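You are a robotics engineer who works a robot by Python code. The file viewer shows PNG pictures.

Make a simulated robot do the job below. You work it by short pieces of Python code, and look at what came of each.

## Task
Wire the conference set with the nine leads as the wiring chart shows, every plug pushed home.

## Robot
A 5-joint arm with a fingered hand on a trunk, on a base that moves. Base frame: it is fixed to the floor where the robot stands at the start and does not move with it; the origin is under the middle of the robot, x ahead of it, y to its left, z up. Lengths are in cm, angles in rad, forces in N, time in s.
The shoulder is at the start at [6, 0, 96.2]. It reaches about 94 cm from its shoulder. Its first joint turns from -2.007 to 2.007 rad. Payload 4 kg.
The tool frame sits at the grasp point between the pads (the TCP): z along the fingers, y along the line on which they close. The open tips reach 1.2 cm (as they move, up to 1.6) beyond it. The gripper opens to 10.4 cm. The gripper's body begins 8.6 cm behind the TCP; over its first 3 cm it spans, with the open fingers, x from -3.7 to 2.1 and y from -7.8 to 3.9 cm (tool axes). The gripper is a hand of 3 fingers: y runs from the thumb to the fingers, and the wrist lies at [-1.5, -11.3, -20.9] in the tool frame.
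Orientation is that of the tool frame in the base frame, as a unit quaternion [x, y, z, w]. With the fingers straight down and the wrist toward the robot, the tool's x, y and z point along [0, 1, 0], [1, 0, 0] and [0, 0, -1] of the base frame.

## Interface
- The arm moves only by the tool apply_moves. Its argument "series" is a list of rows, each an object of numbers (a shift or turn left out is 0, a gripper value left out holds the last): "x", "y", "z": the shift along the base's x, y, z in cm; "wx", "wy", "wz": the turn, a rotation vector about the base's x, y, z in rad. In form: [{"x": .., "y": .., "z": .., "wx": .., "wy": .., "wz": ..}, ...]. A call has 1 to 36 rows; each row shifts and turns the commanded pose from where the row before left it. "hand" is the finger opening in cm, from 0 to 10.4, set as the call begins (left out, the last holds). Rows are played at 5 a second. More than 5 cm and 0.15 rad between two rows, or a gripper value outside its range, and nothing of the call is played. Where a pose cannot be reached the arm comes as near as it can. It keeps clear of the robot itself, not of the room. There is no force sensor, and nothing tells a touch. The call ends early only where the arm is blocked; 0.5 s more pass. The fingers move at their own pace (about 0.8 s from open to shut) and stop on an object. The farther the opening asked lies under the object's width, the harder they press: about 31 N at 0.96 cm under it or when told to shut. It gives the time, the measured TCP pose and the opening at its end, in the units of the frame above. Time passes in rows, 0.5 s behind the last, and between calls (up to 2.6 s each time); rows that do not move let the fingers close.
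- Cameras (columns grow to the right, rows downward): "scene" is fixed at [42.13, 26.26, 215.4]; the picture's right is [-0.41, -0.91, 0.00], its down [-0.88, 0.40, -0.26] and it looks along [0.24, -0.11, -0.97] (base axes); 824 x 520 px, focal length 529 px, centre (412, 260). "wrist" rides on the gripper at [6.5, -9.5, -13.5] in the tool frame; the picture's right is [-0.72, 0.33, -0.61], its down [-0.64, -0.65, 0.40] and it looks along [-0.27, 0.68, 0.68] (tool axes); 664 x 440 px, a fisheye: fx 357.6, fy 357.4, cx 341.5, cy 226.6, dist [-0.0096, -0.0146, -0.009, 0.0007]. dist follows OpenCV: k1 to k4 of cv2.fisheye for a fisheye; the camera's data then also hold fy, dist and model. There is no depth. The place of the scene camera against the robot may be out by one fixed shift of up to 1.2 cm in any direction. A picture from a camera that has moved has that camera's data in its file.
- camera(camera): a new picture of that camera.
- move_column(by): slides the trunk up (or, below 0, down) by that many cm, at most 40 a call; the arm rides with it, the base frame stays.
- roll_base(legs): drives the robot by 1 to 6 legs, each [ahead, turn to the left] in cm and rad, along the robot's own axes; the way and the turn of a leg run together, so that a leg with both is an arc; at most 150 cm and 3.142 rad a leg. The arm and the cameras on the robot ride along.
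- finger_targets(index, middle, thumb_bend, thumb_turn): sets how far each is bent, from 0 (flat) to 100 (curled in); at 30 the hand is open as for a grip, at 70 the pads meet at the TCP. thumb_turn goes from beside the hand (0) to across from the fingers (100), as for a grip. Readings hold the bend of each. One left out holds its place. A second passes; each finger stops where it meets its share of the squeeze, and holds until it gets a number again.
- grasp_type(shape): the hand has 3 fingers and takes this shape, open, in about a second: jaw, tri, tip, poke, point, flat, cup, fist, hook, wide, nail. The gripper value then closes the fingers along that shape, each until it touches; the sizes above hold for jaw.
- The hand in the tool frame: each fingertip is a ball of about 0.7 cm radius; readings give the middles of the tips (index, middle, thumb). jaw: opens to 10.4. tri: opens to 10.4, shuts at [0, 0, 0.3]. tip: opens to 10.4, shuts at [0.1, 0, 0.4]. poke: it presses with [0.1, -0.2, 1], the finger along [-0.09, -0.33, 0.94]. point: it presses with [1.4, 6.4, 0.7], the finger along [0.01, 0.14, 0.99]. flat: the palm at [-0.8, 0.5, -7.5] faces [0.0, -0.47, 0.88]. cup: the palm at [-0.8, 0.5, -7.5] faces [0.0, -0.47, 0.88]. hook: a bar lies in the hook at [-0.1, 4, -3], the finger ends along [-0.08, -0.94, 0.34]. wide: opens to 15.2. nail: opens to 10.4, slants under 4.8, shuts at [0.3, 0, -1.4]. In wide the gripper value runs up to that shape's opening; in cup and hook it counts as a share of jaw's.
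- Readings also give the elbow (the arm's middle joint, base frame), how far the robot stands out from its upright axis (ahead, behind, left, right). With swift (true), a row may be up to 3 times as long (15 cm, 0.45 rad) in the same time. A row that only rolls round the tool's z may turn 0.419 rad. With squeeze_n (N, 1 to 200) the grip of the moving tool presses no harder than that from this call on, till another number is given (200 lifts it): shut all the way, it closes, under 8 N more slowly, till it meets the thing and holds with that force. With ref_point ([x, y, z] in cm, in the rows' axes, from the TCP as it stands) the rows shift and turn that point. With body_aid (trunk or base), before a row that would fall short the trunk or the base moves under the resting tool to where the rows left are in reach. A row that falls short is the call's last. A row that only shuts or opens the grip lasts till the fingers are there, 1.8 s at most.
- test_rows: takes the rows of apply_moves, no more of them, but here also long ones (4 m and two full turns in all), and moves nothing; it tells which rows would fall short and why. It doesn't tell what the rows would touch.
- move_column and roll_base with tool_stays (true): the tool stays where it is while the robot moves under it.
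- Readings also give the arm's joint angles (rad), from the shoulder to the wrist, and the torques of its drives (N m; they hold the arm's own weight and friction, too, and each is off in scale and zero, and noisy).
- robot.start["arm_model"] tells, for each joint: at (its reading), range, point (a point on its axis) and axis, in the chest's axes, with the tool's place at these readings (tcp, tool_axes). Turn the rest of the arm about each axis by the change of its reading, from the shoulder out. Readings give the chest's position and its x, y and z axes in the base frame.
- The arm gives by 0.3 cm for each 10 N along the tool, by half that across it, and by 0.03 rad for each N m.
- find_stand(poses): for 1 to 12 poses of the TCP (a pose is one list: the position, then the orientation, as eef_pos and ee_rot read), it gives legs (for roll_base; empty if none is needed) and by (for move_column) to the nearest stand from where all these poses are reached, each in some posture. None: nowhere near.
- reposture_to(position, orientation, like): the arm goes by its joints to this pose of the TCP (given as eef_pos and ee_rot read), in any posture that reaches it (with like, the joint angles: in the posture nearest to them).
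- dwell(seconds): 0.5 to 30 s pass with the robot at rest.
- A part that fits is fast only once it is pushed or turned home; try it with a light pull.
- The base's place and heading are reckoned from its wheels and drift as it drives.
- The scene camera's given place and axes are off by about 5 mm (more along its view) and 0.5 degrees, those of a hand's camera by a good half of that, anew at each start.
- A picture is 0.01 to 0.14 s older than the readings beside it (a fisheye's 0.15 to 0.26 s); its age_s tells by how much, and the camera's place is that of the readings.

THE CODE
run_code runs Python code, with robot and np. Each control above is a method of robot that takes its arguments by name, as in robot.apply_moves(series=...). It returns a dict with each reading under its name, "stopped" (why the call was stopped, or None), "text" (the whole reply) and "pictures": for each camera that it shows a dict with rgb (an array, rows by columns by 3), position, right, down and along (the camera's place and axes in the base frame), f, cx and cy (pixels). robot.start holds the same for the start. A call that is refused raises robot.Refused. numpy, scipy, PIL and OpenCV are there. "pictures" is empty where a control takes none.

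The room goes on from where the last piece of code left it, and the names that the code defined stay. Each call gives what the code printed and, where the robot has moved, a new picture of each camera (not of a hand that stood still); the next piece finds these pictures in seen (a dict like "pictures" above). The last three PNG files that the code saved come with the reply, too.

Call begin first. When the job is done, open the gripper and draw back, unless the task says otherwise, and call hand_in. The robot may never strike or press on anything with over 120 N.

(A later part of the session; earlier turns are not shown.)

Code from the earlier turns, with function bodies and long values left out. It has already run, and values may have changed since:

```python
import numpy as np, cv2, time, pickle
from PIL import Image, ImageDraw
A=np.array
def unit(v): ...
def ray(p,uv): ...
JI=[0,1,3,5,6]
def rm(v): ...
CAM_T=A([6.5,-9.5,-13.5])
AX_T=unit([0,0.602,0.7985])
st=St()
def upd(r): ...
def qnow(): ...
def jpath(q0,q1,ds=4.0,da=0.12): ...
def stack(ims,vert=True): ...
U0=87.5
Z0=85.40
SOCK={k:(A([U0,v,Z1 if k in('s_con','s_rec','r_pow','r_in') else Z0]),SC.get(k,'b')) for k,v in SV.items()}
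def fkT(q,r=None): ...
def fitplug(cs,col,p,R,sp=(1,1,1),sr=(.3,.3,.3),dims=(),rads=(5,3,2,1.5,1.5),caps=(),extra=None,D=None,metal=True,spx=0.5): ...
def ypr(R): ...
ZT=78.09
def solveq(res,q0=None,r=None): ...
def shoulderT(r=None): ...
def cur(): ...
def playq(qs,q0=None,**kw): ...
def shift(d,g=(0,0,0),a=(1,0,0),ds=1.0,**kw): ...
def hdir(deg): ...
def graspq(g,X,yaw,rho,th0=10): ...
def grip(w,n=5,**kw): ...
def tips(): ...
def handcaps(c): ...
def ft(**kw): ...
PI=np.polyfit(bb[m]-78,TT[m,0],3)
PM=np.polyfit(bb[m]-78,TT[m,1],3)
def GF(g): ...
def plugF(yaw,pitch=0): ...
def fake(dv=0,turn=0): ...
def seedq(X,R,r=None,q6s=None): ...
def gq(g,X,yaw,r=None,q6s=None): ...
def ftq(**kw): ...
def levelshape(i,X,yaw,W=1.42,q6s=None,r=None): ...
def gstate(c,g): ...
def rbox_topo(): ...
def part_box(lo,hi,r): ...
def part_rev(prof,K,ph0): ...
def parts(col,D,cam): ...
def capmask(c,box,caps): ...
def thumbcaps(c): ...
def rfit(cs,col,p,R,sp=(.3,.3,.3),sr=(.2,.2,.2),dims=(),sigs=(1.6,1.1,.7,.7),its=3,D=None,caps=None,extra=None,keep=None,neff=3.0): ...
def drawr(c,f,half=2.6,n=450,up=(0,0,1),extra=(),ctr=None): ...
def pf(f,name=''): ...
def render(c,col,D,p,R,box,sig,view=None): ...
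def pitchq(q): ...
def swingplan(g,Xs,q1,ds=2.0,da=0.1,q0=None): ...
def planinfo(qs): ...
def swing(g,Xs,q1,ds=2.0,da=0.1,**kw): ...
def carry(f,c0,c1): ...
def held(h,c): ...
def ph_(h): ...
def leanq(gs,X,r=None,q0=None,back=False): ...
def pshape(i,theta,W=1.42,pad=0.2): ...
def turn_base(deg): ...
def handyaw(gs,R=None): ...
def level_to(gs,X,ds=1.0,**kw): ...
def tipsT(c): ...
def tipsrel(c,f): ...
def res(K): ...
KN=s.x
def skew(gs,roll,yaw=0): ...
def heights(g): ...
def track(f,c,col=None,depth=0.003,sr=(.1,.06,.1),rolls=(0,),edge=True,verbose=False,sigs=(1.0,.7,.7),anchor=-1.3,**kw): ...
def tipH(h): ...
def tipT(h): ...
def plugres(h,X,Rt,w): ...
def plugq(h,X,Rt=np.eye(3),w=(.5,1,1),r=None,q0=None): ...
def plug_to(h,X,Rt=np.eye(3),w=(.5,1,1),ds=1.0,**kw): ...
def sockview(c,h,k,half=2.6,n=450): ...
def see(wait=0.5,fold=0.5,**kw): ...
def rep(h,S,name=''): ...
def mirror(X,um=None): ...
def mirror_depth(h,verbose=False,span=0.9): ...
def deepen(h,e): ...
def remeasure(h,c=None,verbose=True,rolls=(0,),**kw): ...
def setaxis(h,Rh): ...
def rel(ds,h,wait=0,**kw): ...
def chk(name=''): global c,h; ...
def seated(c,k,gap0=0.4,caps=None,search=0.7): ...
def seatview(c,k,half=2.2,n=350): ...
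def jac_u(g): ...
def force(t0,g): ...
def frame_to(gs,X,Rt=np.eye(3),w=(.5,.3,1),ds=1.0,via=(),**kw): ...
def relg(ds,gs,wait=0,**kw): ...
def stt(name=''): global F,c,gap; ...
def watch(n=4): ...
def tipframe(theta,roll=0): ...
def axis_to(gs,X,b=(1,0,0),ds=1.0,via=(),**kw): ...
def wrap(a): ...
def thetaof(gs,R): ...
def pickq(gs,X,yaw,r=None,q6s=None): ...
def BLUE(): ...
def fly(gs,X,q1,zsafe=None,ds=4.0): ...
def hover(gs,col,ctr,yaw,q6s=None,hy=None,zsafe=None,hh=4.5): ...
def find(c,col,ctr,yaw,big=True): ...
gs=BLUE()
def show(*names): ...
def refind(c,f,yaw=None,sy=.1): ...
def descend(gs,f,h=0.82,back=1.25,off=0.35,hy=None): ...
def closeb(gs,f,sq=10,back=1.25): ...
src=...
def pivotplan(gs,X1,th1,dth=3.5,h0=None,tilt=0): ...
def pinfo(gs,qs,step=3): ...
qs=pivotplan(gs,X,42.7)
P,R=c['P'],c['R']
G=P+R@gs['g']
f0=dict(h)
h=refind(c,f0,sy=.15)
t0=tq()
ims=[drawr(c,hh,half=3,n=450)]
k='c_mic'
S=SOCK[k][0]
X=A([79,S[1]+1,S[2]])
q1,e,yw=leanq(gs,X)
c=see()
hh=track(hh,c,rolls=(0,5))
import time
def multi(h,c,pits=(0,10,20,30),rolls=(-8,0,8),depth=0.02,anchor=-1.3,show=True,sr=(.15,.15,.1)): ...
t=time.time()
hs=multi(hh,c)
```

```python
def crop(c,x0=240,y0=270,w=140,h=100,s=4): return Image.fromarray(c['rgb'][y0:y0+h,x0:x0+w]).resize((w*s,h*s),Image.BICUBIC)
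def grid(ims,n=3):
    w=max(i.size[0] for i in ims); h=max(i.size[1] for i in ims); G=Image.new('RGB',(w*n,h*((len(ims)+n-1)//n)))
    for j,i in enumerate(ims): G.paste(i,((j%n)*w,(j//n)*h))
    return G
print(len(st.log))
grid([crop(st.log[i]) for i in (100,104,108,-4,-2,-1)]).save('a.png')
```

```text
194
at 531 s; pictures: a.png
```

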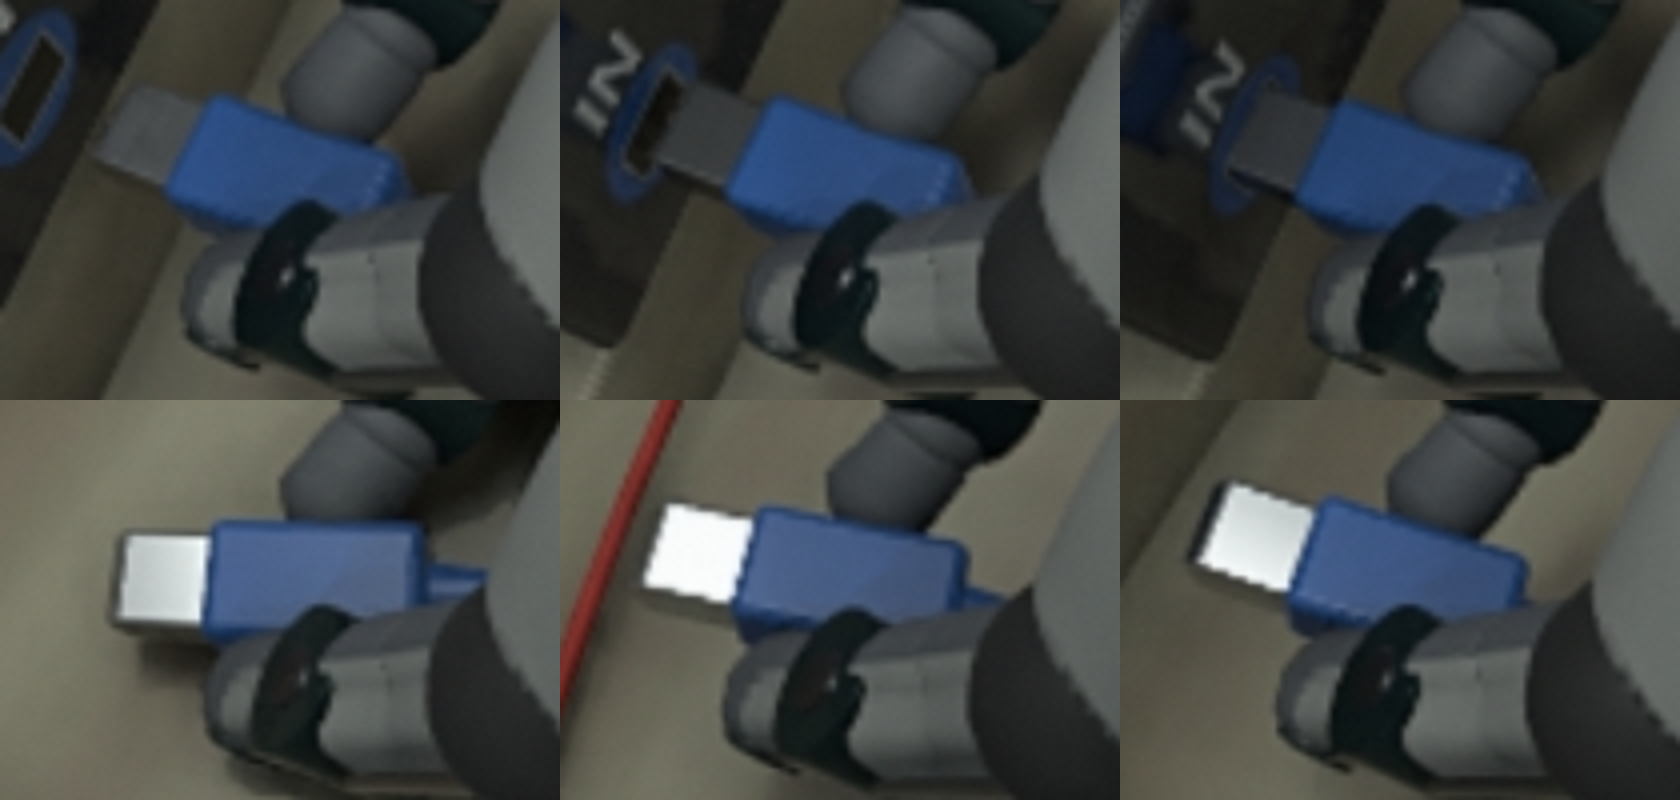

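```python
src='''
def crop(c,x0=240,y0=270,w=140,h=100,s=4): return Image.fromarray(c['rgb'][y0:y0+h,x0:x0+w]).resize((w*s,h*s),Image.BICUBIC)
def grid(ims,n=3):
    w=max(i.size[0] for i in ims); h=max(i.size[1] for i in ims); G=Image.new('RGB',(w*n,h*((len(ims)+n-1)//n)))
    for j,i in enumerate(ims): G.paste(i,((j%n)*w,(j//n)*h))
    return G
def multi(h,c,pits=(0,10,20,30),rolls=(-8,0,8),depth=0.02,anchor=-1.3,show=True,sr=(.15,.15,.1)):
    p,R=carry(h,h['c'],c); a0=p+R[:,0]*anchor; w=unit(a0-c['position']); d0=(a0-c['position'])@w
    ex=lambda p_,R_:[((p_+R_[:,0]*anchor-c['position'])@w-d0)/depth]; hs=[]
    for a in pits:
        for b in rolls:
            R1=R@rm([0,-np.radians(a),0])@rm([np.radians(b),0,0]); p1=a0-R1[:,0]*anchor
            try:
                e=fitplug([c],h['col'],p1,R1,sp=(.4,.4,.4),sr=(.002,.002,.12),caps=handcaps(c),rads=(6,4,2.5,1.5),extra=ex)
                hs.append(held(rfit([c],h['col'],e['p'],e['R'],sr=sr,sigs=(1.0,.7,.7),extra=ex),c))
                if show: print(a,b,end=''); ph_(hs[-1])
            except Exception as e: print(e)
    return sorted(hs,key=lambda h:h['med'])
'''
open('lib35.py','w').write(src); exec(src)
h=[x for x in hs if abs(ypr(x['R'])[2]-1.1)<0.3][0]; ph_(h)
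X=A([U0-1.5,-6.6,Z0]); q1,e,o=plugq(h,X,w=(0.001,1,1),q0=qnow()); print(q1[JI],e,o,pitchq(q1))
qs=swingplan(tipH(h),[X],q1); print(planinfo(qs))
P1,R1=fkT(q1); print('cam',P1+R1@CAM_T,'wrist',P1+R1@A([-1.5,-11.3,-20.9]))
show('parts','part_box','render','rbox_topo','part_rev')
```

```text
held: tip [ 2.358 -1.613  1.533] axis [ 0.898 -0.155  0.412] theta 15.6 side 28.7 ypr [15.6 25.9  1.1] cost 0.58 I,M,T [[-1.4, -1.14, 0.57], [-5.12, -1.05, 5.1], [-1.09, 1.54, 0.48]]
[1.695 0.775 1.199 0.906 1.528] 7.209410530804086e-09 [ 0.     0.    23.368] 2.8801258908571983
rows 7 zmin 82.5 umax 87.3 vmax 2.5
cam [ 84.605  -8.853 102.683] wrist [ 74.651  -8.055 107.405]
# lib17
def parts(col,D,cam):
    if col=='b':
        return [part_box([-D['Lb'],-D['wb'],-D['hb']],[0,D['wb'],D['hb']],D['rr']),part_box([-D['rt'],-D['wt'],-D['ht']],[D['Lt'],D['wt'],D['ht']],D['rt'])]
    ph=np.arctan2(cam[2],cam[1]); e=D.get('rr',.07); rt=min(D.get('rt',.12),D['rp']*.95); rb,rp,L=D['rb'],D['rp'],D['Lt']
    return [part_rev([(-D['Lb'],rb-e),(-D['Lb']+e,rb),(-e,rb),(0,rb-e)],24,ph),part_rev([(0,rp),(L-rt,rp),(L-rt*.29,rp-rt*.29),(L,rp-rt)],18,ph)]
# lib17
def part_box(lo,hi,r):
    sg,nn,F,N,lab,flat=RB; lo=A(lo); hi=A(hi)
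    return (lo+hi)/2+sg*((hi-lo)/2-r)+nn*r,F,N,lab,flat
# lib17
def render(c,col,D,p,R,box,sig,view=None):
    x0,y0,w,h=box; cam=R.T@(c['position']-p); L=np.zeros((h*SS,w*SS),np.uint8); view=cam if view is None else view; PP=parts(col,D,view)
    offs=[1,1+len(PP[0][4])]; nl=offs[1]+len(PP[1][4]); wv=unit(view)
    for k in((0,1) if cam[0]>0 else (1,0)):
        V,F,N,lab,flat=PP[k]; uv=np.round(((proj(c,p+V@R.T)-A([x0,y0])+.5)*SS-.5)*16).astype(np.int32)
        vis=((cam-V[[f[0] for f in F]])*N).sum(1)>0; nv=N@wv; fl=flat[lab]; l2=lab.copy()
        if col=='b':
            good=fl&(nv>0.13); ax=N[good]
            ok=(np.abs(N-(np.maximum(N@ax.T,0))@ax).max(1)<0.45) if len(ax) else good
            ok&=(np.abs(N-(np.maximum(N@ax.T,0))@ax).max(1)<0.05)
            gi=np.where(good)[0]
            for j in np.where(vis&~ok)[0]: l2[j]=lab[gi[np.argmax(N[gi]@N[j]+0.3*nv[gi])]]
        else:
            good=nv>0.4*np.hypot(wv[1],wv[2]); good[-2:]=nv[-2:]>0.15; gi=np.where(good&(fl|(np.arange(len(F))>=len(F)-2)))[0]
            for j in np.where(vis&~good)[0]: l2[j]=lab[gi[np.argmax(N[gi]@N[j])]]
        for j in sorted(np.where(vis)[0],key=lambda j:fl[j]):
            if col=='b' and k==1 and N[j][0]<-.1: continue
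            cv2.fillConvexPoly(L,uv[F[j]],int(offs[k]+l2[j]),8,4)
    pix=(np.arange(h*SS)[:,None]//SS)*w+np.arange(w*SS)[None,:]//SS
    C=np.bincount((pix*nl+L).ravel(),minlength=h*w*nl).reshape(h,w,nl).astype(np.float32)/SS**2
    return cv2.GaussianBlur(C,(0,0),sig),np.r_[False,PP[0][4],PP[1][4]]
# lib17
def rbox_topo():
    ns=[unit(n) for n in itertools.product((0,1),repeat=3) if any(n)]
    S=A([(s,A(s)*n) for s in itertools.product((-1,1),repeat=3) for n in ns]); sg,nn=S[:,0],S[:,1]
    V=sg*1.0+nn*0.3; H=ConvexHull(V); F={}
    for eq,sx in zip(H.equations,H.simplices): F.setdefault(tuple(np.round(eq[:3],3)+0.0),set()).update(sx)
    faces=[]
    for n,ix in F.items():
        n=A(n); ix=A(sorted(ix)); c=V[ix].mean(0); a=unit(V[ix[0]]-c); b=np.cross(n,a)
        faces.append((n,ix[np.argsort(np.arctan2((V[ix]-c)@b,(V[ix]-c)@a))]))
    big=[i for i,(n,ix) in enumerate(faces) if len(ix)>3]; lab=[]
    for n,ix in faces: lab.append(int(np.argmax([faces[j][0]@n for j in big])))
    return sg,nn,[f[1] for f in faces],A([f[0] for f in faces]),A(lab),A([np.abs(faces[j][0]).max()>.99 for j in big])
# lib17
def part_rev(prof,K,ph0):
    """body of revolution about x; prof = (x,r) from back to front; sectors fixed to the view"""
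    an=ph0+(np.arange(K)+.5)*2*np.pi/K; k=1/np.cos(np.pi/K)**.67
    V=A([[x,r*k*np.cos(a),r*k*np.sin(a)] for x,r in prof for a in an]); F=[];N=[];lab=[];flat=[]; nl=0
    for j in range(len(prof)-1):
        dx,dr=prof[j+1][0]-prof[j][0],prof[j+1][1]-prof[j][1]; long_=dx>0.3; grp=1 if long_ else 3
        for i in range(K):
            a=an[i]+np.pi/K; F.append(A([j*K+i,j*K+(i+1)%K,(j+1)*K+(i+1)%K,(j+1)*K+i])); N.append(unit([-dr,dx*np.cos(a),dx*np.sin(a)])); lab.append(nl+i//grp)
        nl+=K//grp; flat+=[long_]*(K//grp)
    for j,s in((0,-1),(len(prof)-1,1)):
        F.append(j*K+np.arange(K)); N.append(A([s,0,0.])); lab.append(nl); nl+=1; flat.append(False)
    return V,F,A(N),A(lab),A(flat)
at 531 s; pictures: none, as the robot has not moved
```

```python
playq(qs); c=see(); hs=multi(h,c,pits=(0,10),rolls=(0,)); h=hs[0]; rep(h,A([U0,-6.6,Z0]))
grid([crop(c),drawr(c,h,half=3,n=400)],2).save('a.png')
```

```text
0 0  held: tip [ 2.498 -1.656  1.297] axis [ 0.935 -0.183  0.305] theta 8.9 side 30.2 ypr [-2.3  6.  25.1] cost 0.48 I,M,T [[-1.39, -1.1, 0.6], [-4.56, -0.86, 5.53], [-1.08, 1.58, 0.42]]
10 0  held: tip [ 2.514 -1.689  1.222] axis [ 0.941 -0.197  0.276] theta 6.7 side 29.1 ypr [-2.5  7.9 23.9] cost 0.48 I,M,T [[-1.38, -1.11, 0.58], [-4.39, -0.95, 5.61], [-1.05, 1.57, 0.44]]
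 tip-socket [-1.47 -0.07  0.31] ypr [-2.5  7.9 23.9] tipH [ 2.65 -1.72  1.26] cost 0.48 tq [  0.86 -14.66  -5.46  -0.75] rings 0
at 533 s; pictures: scene, wrist, a.png
```

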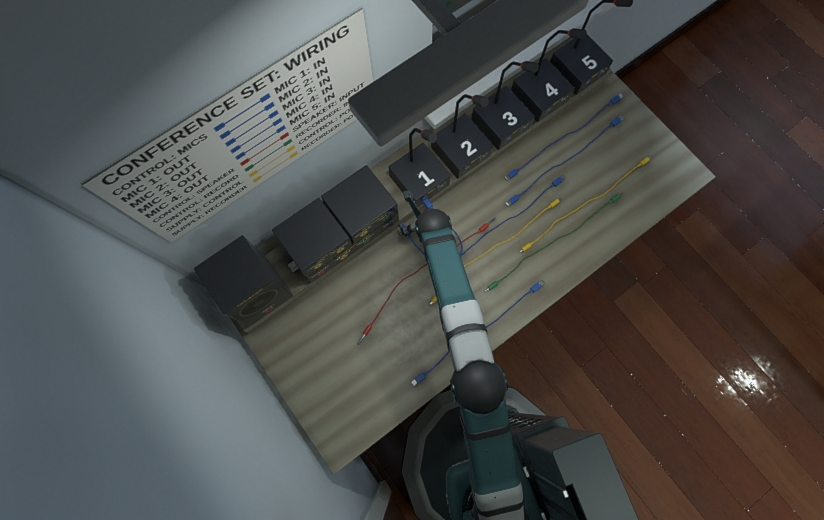

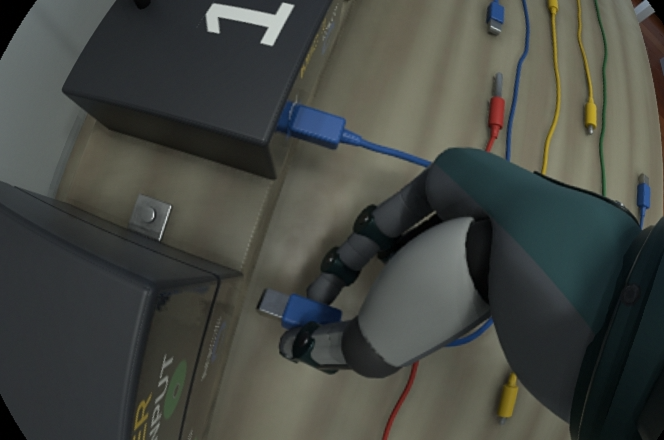

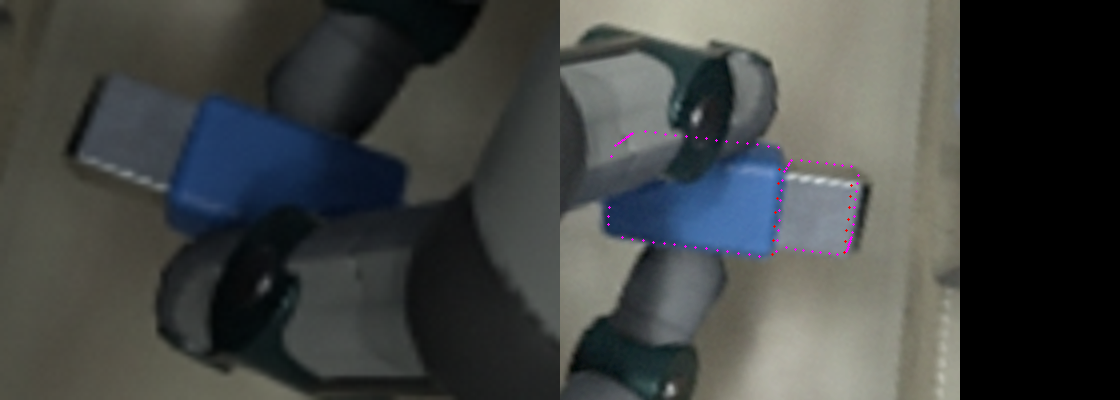

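```python
h=dict(h); rel([[0.3,0.3,-0.15],[0.3,0.3,-0.15]],h); rel([[0.25,0,0]],h); c=see(); t0=tq(); ims=[crop(c)]
for i in range(7):
    rel([[0.18,0,0]],h); c=see(); F=force(t0,tipH(h)); print(i,np.round(c['P']+c['R']@tipH(h),2),np.round(F,1)); ims.append(crop(c))
    if F[0]>1.8: break
grid(ims[-3:]).save('a.png')
```

```text
0 [87.07 -6.15 85.46] [-0.3 -0.1  0.2]
1 [87.27 -6.08 85.44] [ 0.2 -0.1 -0. ]
2 [87.49 -6.11 85.44] [1.2 0.3 0.3]
3 [87.55 -6.14 85.37] [1.3 0.1 0.2]
4 [87.8  -6.07 85.39] [-0.6  0.1  0.6]
5 [87.89 -6.18 85.45] [-0.7  0.1  0.8]
6 [88.19 -6.12 85.47] [-0.5  0.3  1. ]
at 544 s; pictures: scene, wrist, a.png
```

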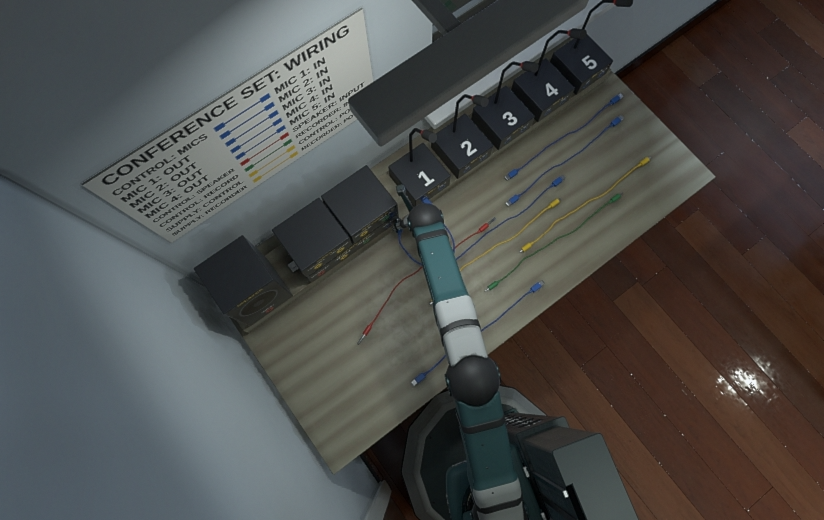

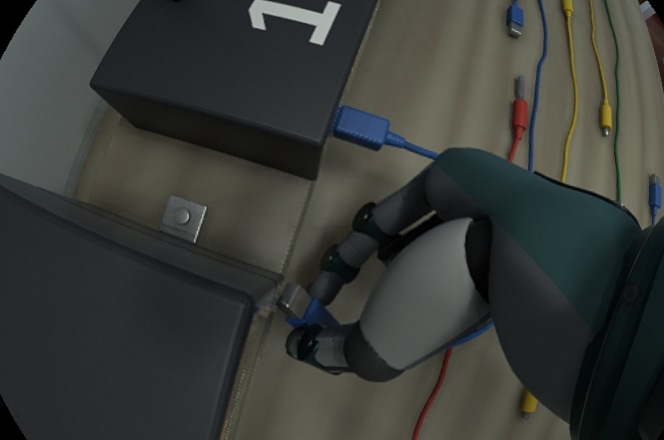

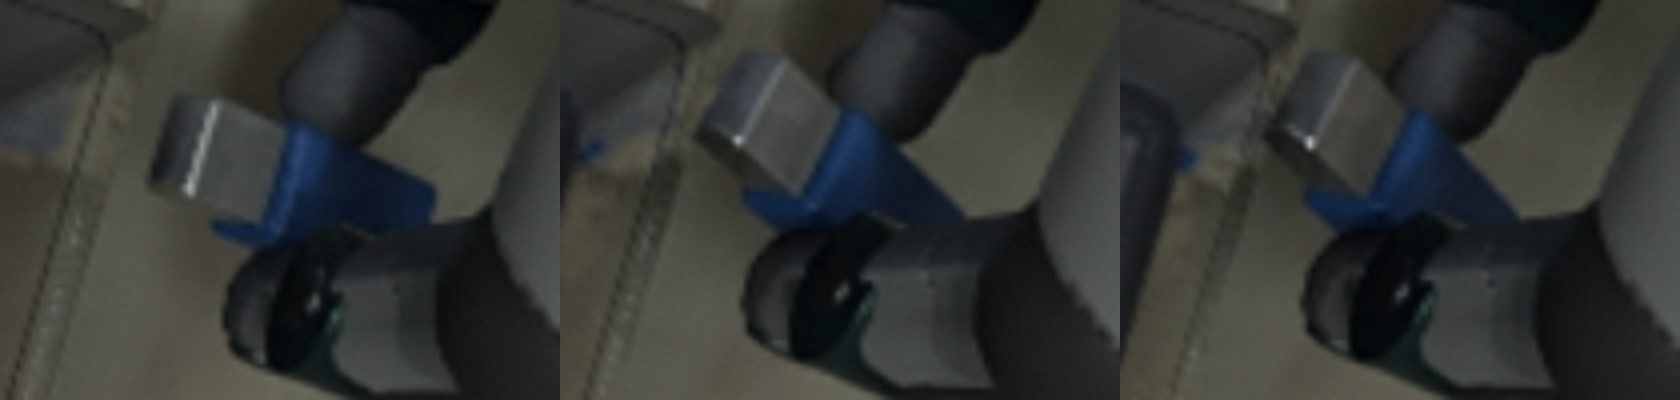

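```python
rel([[-0.6,0,0]]*6,h); c=see(); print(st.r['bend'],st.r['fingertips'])
hs=multi(h,c,pits=(30,45),rolls=(0,15,-15)); grid([crop(c)]+[drawr(c,x,half=3,n=400) for x in hs[:2]],3).save('a.png')
show('gframe','gshape','levelshape','gstate','GF','plugF','thumbcaps'); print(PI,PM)
for b in (70,72,74,76,78,80): print(b,fI(b),fM(b))
```

```text
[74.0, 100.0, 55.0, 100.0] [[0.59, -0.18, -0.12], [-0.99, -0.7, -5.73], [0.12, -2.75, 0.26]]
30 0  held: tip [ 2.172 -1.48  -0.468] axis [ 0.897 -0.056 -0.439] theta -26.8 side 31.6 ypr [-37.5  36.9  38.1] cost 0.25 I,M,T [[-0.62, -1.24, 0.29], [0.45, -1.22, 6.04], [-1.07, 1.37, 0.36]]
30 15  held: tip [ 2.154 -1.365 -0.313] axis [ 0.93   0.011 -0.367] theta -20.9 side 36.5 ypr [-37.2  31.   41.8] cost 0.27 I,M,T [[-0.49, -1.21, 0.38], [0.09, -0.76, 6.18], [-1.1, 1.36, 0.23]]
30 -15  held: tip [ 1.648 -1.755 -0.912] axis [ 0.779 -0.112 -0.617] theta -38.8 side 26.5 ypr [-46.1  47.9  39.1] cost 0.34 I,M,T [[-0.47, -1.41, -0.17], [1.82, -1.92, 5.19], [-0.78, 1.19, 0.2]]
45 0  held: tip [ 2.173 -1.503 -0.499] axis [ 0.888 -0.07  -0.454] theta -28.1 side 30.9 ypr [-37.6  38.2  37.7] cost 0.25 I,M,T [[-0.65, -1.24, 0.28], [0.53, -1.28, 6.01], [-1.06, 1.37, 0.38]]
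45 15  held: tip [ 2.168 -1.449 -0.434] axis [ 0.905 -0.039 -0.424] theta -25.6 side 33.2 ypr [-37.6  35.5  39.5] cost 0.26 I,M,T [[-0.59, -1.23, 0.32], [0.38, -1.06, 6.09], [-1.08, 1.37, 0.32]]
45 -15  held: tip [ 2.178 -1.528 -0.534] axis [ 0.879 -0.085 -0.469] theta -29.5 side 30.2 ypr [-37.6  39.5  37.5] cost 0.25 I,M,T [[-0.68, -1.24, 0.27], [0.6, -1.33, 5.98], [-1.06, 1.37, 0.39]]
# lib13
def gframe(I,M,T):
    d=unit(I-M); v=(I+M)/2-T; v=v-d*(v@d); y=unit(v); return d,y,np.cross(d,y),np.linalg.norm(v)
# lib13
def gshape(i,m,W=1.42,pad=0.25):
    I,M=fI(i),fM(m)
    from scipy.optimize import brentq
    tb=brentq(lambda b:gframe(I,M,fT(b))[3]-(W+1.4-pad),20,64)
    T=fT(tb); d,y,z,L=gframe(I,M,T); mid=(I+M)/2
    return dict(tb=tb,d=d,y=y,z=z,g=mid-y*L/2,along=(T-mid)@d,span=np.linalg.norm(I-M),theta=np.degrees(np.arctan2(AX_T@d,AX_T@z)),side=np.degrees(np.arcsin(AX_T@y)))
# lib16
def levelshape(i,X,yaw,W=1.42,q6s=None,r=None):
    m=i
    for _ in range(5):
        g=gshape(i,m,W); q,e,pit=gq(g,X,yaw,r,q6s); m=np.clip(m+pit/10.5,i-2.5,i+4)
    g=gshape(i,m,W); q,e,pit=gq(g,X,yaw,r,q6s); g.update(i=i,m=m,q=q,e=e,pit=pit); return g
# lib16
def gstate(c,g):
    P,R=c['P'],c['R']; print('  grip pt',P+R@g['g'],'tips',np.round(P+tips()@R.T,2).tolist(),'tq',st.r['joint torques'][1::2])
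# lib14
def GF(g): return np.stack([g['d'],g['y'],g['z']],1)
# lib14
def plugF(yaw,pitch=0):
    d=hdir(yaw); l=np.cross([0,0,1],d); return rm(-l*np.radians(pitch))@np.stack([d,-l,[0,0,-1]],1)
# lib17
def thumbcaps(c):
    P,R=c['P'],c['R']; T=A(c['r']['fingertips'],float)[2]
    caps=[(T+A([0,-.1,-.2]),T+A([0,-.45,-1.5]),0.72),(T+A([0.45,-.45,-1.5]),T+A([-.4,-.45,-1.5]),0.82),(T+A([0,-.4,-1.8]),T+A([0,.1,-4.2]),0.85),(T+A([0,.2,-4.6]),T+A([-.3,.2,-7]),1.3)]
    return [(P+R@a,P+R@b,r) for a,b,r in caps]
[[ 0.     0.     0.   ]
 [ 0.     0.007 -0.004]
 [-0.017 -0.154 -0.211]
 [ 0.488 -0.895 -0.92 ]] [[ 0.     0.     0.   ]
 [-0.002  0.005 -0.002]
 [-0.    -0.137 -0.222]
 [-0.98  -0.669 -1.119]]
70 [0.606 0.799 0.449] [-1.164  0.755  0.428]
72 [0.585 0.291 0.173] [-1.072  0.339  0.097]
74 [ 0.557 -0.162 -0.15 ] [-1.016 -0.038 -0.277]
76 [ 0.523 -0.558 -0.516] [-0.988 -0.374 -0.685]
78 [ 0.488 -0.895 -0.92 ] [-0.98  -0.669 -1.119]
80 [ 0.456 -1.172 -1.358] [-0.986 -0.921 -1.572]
at 547 s; pictures: scene, wrist, a.png
```

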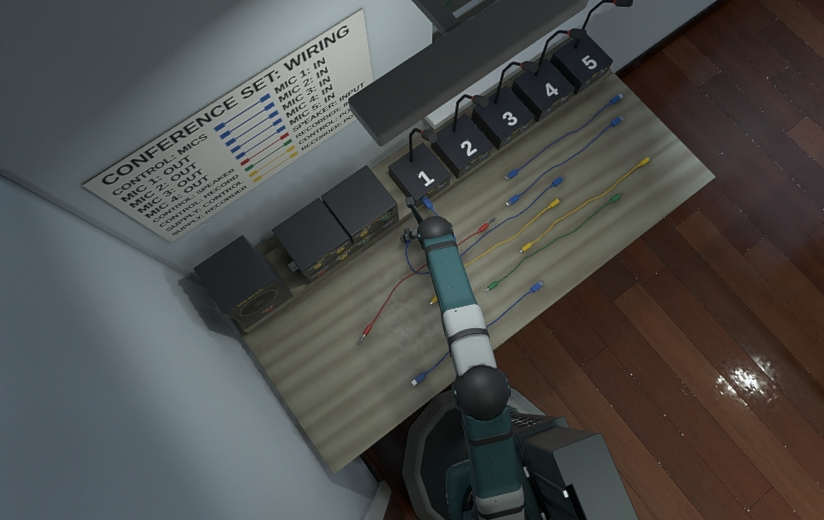

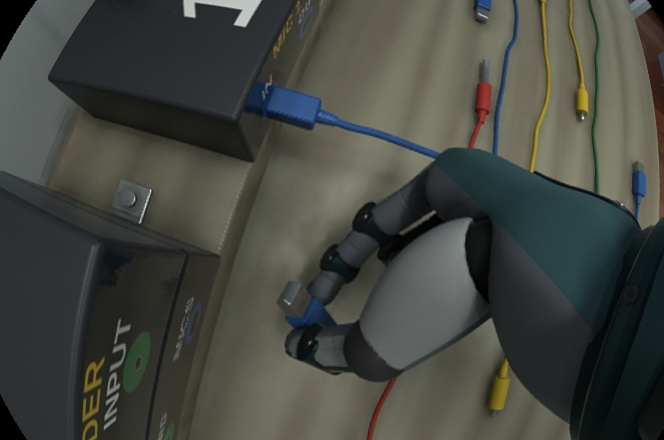

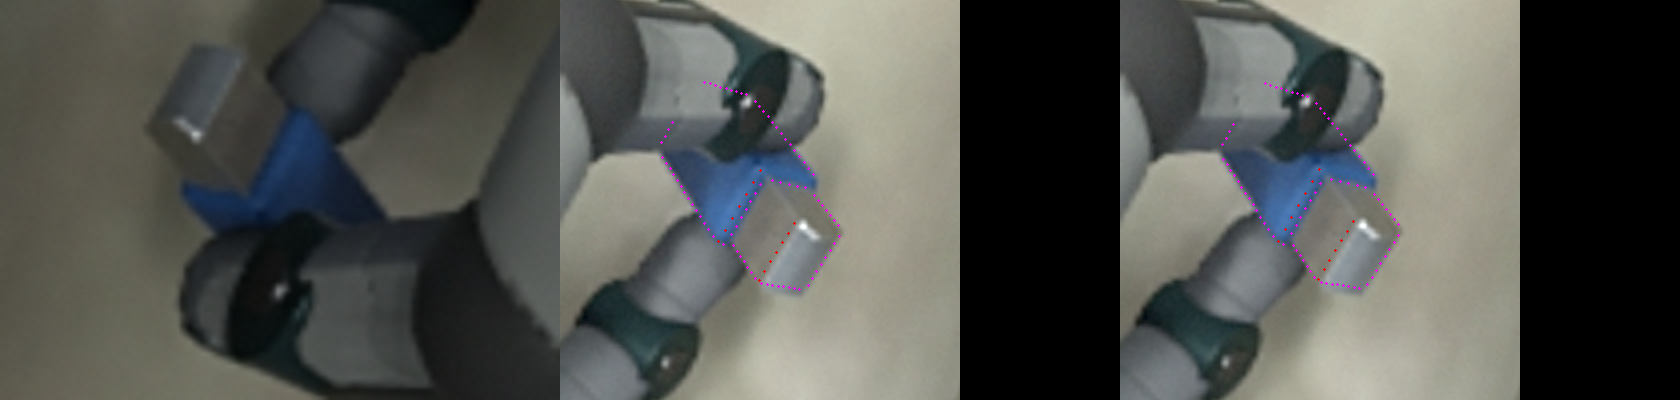

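```python
h=hs[0]
def levelq(gs,X,th,q0=None,r=None):
    if q0 is None:
        d=A(X)[:2]-shoulderT(r)[:2]; yaw=np.degrees(np.arctan2(d[1],d[0])+np.arctan2(np.tan(np.radians(gs['side'])),np.sin(np.radians(th))))
        q0=seedq(A(X,float),plugF(yaw,th-gs['theta'])@GF(gs).T,r)
    return solveq(lambda x,P,Q:np.r_[P+Q@gs['g']-X,20*(Q@gs['y'])[2],.35*(thetaof(gs,Q)-th)],q0,r)
X=A([65,7,ZT+4.5]); q1,e=levelq(gs,X,-3); print(q1[JI],e); qs=swingplan(gs['g'],[A([74,1,ZT+7]),X],q1,ds=2); print(planinfo(qs)); pinfo(gs,qs,6)
playq(qs); c=see(); h=multi(h,c,pits=(0,),rolls=(0,))[0]; ims=[crop(c)]
t0=tq()
for z in (2.0,1.3,0.95):
    P,R=cur(); shift([0,0,ZT+z-(P+R@gs['g'])[2]],g=gs['g'],a=gs['y'],ds=0.4); c=see(); ims.append(crop(c)); print(z,np.round(force(t0,gs['g']),1),(c['P']+c['R']@gs['g'])[2]-ZT)
grid(ims,2).save('a.png')
```

```text
[1.531 0.3   2.063 0.343 0.084] 1.3322676295501878e-14
rows 15 zmin 81.0 umax 85.1 vmax 16.5
  th 14.0 tilt -18.9 yaw 1.5 knuckle z 7.34 [1.691 0.698 1.346 0.829 1.435]
  th 11.1 tilt -8.9 yaw 35.2 knuckle z 7.81 [1.642 0.51  1.664 0.627 0.856]
  th 1.6 tilt -1.3 yaw 69.6 knuckle z 6.90 [1.567 0.35  1.964 0.414 0.277]
  th -3.0 tilt -0.0 yaw 81.7 knuckle z 6.49 [1.531 0.297 2.065 0.343 0.084]
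0 0  held: tip [ 2.179 -1.573 -0.481] axis [ 0.893 -0.107 -0.438] theta -29.1 side 31.5 ypr [71.6 28.7  7.8] cost 0.22 I,M,T [[-0.7, -1.28, 0.31], [0.4, -1.13, 6.06], [-1.02, 1.39, 0.32]]
2.0 [-1.5  0.3  1.7] 1.9747440911725818
1.3 [-1.5  0.5  2. ] 1.2818973181348667
0.95 [-2.   0.5  1.9] 1.001578539936034
at 558 s; pictures: scene, wrist, a.png
```

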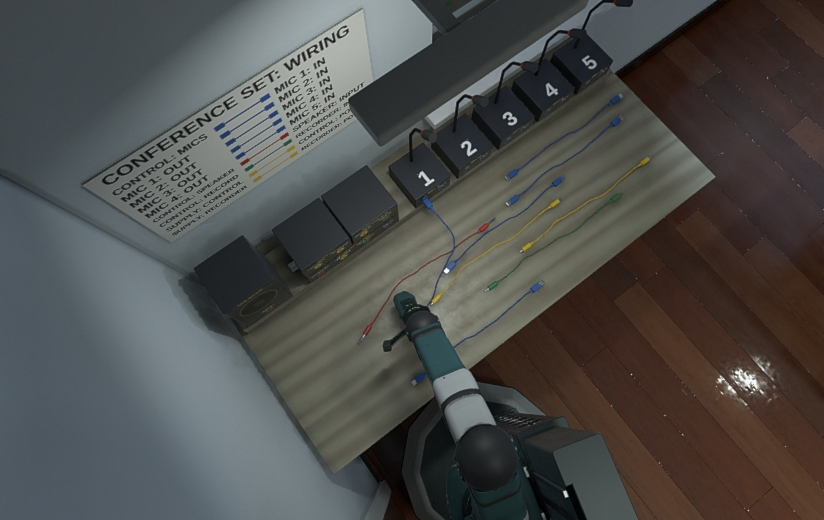

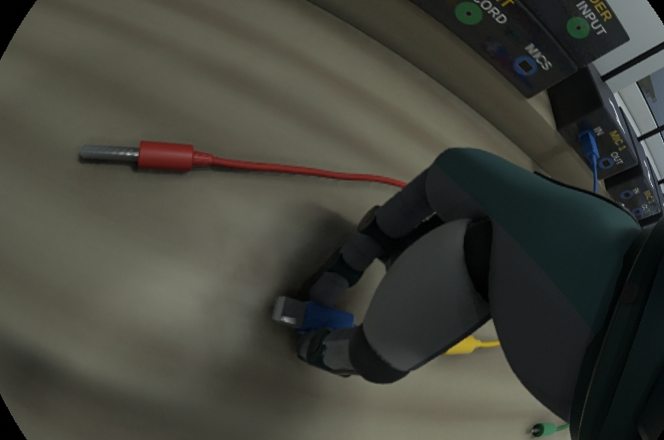

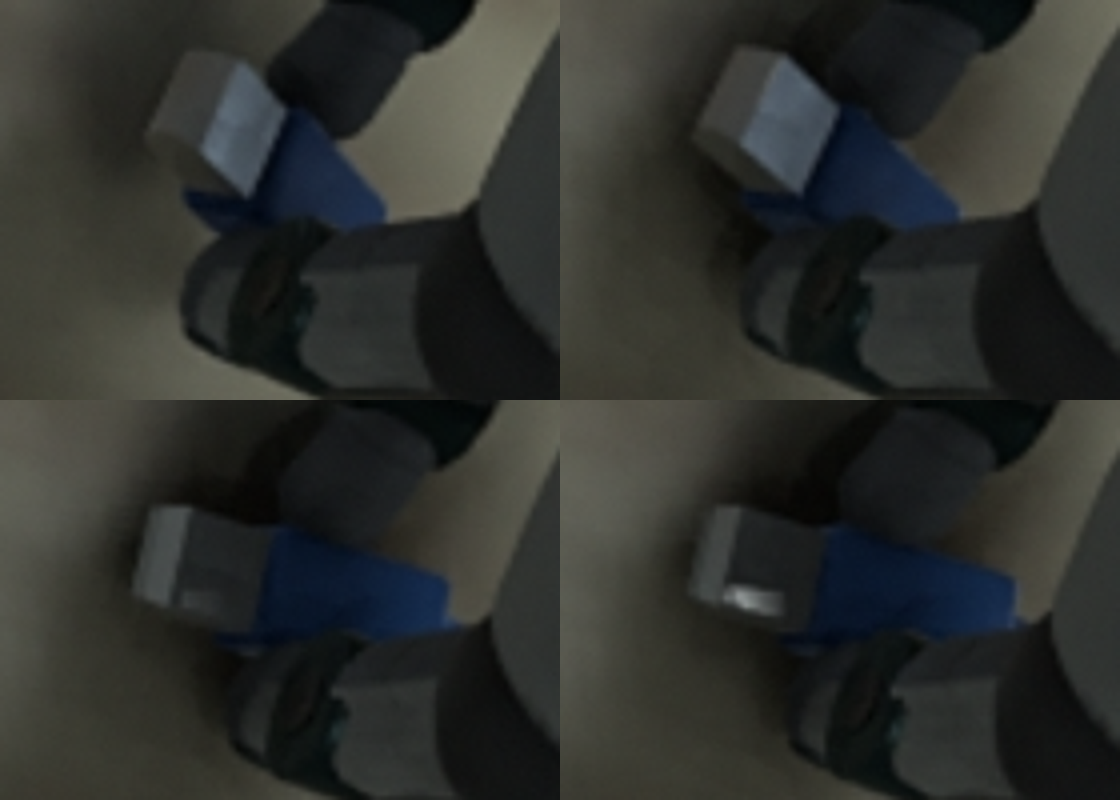

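```python
print(st.r['bend'],st.r['fingertips'])
ft(thumb_bend=46,index=70); c=see(); ims=[crop(c,200,240,200,150,3)]
shift([0,0,5],g=gs['g'],a=gs['y'],ds=1.0); c=see()
f=find(c,'b',A([65,7]),85); pf(f); ims.append(drawr(c,f,half=3,n=450))
for tu in (100,90,80,70,55,40):
    for tb in (50,60,70): ft(thumb_turn=tu,thumb_bend=tb,index=55,middle=55)
ft(thumb_turn=100,thumb_bend=50)
grid(ims,2).save('a.png')
```

```text
[74.0, 100.0, 58.0, 100.0] [[0.53, -0.25, -0.2], [-0.99, -0.7, -5.73], [-0.38, -2.6, 0.19]]
{'thumb_bend': 46, 'index': 70} -> [73.0, 100.0, 50.0, 100.0] [[0.48, 0.01, 0.12], [-0.99, -0.7, -5.73], [-0.09, -3.97, 0.26]]
 front [65.029  7.622 78.691] ypr [85.3  0.   0.2] n 1793 cost 0.50 sd [0.004 0.006 0.002] [0.2 0.2 0.2]
{'thumb_turn': 100, 'thumb_bend': 50, 'index': 55, 'middle': 55} -> [63.0, 92.0, 54.0, 100.0] [[0.46, 1.63, 0.35], [-1.01, -0.63, -4.36], [-0.01, -3.4, 0.27]]
{'thumb_turn': 100, 'thumb_bend': 60, 'index': 55, 'middle': 55} -> [55.0, 83.0, 60.0, 100.0] [[0.6, 2.73, 0.43], [-1.03, 0.13, -2.96], [0.01, -2.12, 0.23]]
{'thumb_turn': 100, 'thumb_bend': 70, 'index': 55, 'middle': 55} -> [55.0, 74.0, 70.0, 100.0] [[0.6, 2.73, 0.43], [-1.09, 1.19, -1.51], [0.0, -0.68, 0.29]]
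{'thumb_turn': 90, 'thumb_bend': 50, 'index': 55, 'middle': 55} -> [55.0, 70.0, 53.0, 93.0] [[0.6, 2.73, 0.43], [-0.98, 1.62, -0.7], [1.27, -3.35, 0.3]]
{'thumb_turn': 90, 'thumb_bend': 60, 'index': 55, 'middle': 55} -> [55.0, 59.0, 60.0, 93.0] [[0.6, 2.73, 0.43], [-1.13, 2.26, 0.16], [1.35, -2.31, 0.27]]
{'thumb_turn': 90, 'thumb_bend': 70, 'index': 55, 'middle': 55} -> [55.0, 55.0, 70.0, 95.0] [[0.6, 2.73, 0.43], [-1.17, 2.74, 0.43], [1.2, -0.9, 0.3]]
{'thumb_turn': 80, 'thumb_bend': 50, 'index': 55, 'middle': 55} -> [55.0, 55.0, 54.0, 91.0] [[0.6, 2.73, 0.43], [-1.17, 2.74, 0.43], [1.76, -3.09, 0.32]]
{'thumb_turn': 80, 'thumb_bend': 60, 'index': 55, 'middle': 55} -> [55.0, 55.0, 59.0, 87.0] [[0.6, 2.73, 0.43], [-1.17, 2.74, 0.43], [2.24, -2.33, 0.19]]
{'thumb_turn': 80, 'thumb_bend': 70, 'index': 55, 'middle': 55} -> [55.0, 55.0, 71.0, 85.0] [[0.6, 2.73, 0.43], [-1.17, 2.74, 0.43], [2.47, -0.94, 0.26]]
{'thumb_turn': 70, 'thumb_bend': 50, 'index': 55, 'middle': 55} -> [55.0, 55.0, 56.0, 81.0] [[0.6, 2.73, 0.43], [-1.17, 2.74, 0.43], [3.0, -2.9, 0.14]]
{'thumb_turn': 70, 'thumb_bend': 60, 'index': 55, 'middle': 55} -> [55.0, 55.0, 60.0, 78.0] [[0.6, 2.73, 0.43], [-1.17, 2.74, 0.43], [3.39, -2.29, -0.07]]
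{'thumb_turn': 70, 'thumb_bend': 70, 'index': 55, 'middle': 55} -> [55.0, 55.0, 69.0, 76.0] [[0.6, 2.73, 0.43], [-1.17, 2.74, 0.43], [3.58, -0.93, -0.17]]
{'thumb_turn': 55, 'thumb_bend': 50, 'index': 55, 'middle': 55} -> [55.0, 55.0, 54.0, 72.0] [[0.6, 2.73, 0.43], [-1.17, 2.74, 0.43], [4.24, -3.12, -0.34]]
{'thumb_turn': 55, 'thumb_bend': 60, 'index': 55, 'middle': 55} -> [55.0, 55.0, 60.0, 69.0] [[0.6, 2.73, 0.43], [-1.17, 2.74, 0.43], [4.53, -2.23, -0.48]]
{'thumb_turn': 55, 'thumb_bend': 70, 'index': 55, 'middle': 55} -> [55.0, 55.0, 73.0, 66.0] [[0.6, 2.73, 0.43], [-1.17, 2.74, 0.43], [4.71, -0.78, -0.48]]
{'thumb_turn': 40, 'thumb_bend': 50, 'index': 55, 'middle': 55} -> [55.0, 55.0, 56.0, 61.0] [[0.6, 2.73, 0.43], [-1.17, 2.74, 0.43], [5.61, -2.89, -0.9]]
{'thumb_turn': 40, 'thumb_bend': 60, 'index': 55, 'middle': 55} -> [55.0, 55.0, 60.0, 58.0] [[0.6, 2.73, 0.43], [-1.17, 2.74, 0.43], [5.78, -2.11, -1.09]]
{'thumb_turn': 40, 'thumb_bend': 70, 'index': 55, 'middle': 55} -> [55.0, 55.0, 72.0, 55.0] [[0.6, 2.73, 0.43], [-1.17, 2.74, 0.43], [5.81, -0.77, -1.22]]
{'thumb_turn': 100, 'thumb_bend': 50} -> [55.0, 55.0, 55.0, 76.0] [[0.6, 2.73, 0.43], [-1.17, 2.74, 0.43], [3.59, -2.99, -0.15]]
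at 585 s; pictures: scene, wrist, a.png
```

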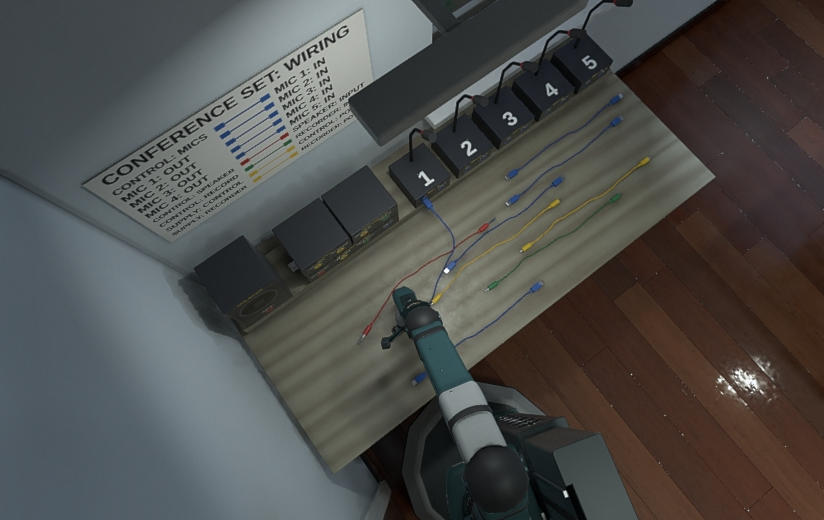

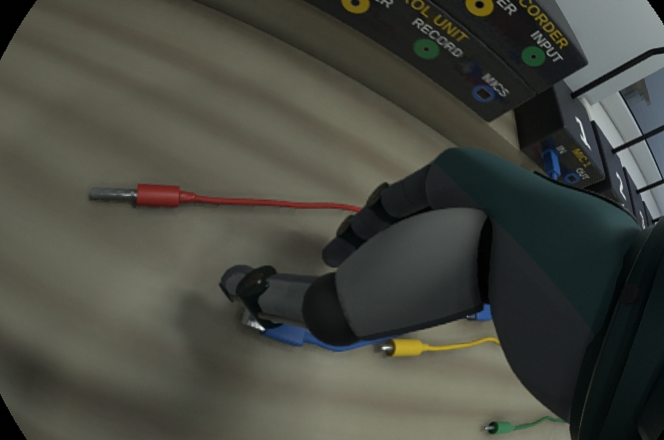

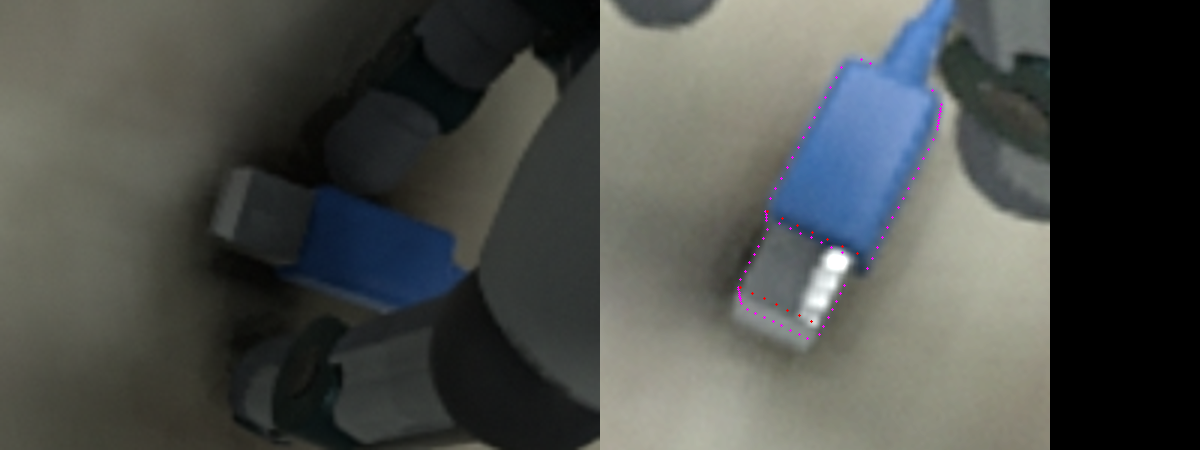

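```python
def setsq(n): return upd(robot.apply_moves(series=[dict(x=0)],squeeze_n=n))
setsq(200); ft(thumb_turn=100,thumb_bend=46,index=75,middle=75.5); ft(thumb_turn=100,thumb_bend=46,index=75,middle=75.5)
for i,m in((75,75),(75,75.5),(75,76),(74,76),(74,77),(73,76.5),(73,77),(72.5,77),(72,76),(72,77),(74,78),(75,78),(75,79)):
    g=gshape(i,m); print(i,m,'theta %.1f side %.1f span %.2f along %.2f tb %.1f offset %.1f'%(g['theta'],g['side'],g['span'],g['along'],g['tb'],np.degrees(np.arctan2(np.tan(np.radians(g['side'])),np.sin(np.radians(g['theta']))))))
c=see(); f=refind(c,f); pf(f)
g3=levelshape(75,np.r_[f['ctr'][:2],ZT+.85],f['yaw']); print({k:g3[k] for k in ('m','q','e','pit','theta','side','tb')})
show('gq')
crop(c,270,170,200,220,4).save('a.png')
```

```text
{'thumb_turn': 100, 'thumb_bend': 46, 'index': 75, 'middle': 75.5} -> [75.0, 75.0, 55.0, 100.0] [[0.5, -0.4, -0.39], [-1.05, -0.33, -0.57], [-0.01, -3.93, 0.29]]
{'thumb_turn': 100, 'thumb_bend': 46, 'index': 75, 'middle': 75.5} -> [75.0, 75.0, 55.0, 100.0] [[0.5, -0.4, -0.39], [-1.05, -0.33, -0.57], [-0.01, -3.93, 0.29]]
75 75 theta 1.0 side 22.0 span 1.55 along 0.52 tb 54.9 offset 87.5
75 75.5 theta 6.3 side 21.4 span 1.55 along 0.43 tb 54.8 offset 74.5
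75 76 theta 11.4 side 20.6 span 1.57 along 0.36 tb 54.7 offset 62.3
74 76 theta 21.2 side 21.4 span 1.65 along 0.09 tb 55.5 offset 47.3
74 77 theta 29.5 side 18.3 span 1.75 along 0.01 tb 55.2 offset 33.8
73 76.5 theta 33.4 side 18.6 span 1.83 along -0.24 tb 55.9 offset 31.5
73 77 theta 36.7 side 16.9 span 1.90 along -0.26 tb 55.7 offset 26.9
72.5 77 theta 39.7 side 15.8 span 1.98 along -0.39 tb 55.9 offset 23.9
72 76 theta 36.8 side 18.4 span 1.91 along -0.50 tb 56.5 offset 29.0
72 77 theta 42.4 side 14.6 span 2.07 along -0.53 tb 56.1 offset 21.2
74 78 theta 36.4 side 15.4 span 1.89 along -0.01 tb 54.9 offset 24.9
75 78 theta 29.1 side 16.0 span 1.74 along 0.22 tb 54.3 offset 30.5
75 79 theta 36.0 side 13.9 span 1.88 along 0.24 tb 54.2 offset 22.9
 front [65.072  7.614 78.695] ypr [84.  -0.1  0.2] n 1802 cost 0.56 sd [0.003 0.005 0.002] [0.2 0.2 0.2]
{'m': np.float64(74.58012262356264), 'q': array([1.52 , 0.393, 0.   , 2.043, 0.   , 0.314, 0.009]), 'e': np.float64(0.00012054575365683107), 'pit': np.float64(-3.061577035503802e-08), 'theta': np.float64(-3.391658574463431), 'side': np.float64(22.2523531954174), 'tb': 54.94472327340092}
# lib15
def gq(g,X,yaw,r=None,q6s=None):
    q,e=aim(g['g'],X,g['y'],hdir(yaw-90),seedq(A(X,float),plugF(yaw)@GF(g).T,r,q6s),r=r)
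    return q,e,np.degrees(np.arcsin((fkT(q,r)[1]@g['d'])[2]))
at 588 s; pictures: scene, wrist, a.png
```

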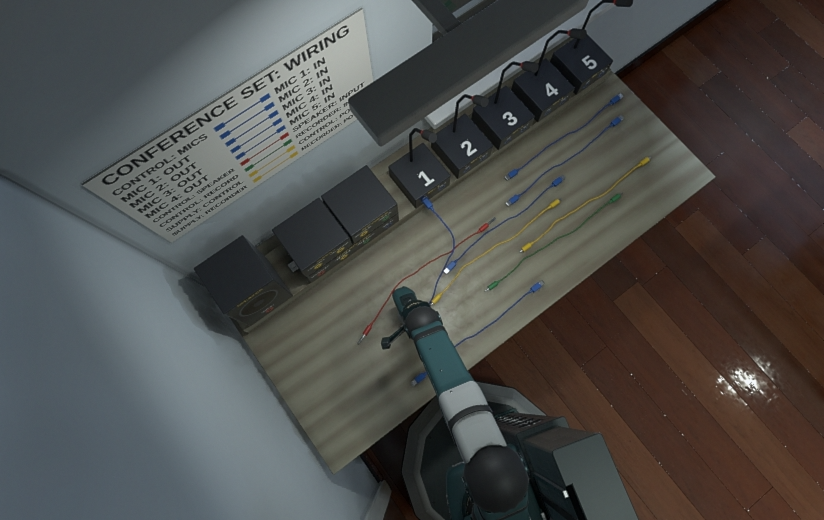

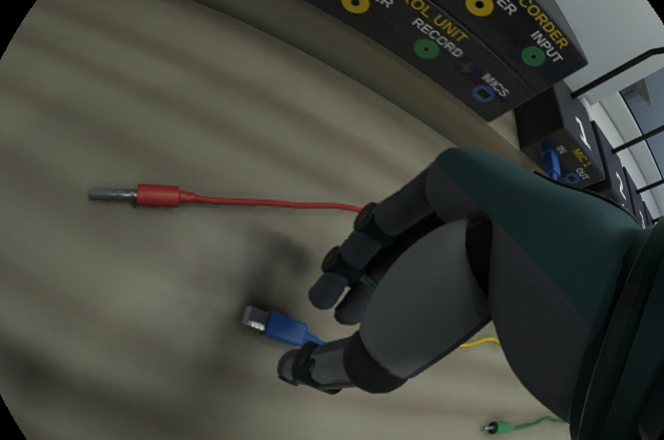

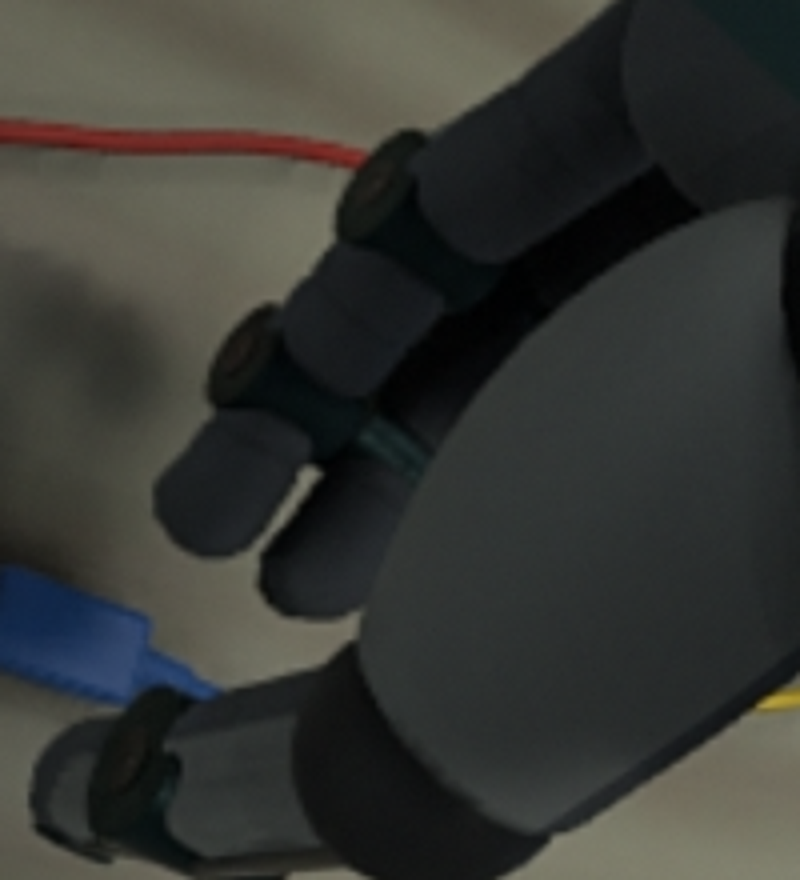

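```python
def inplane(c,uv,x):
    d=c['R'].T@ray(c,A(uv,float)); o=c['R'].T@(c['position']-c['P']); return o+d*(x-o[0])/d[0]
try: print('DIP',inplane(c,(330.8,259.5),1.35),'PIP',inplane(c,(363,217),1.7))
except Exception as e: print(e); show('ray')
def live(W=1.42,pad=0.25):
    I,M,T=tips(); d,y,z,L=gframe(I,M,T); mid=(I+M)/2
    return dict(d=d,y=y,z=z,g=mid-y*(W+1.4-pad)/2,L=L,along=(T-mid)@d,span=np.linalg.norm(I-M),theta=np.degrees(np.arctan2(AX_T@d,AX_T@z)),side=np.degrees(np.arcsin(AX_T@y)))
def tips3(c,f): return np.round((tipsT(c)-f['p'])@f['R'],2).tolist()
ft(index=75,middle=74.6); g3=gshape(75,74.6)
f=descend(g3,f,h=0.85,back=1.28,off=0.35); c=f['c']; print(tips3(c,f))
drawr(c,f,half=3.5,n=500).save('a.png')
```

```text
DIP [ 1.35   0.958 -1.169] PIP [ 1.7    2.367 -3.228]
{'index': 75, 'middle': 74.6} -> [75.0, 74.0, 55.0, 100.0] [[0.5, -0.4, -0.39], [-1.0, -0.12, -0.39], [-0.01, -3.93, 0.29]]
down: yaw 86.5 tips [[-0.5, -1.6, 0.29], [-0.48, 2.02, 0.52]] F [-0.1 -0.1  0.1] cost 0.18
[[-0.5, -1.6, 0.29], [-2.02, -1.65, 0.24], [-0.48, 2.02, 0.52]]
at 592 s; pictures: scene, wrist, a.png
```

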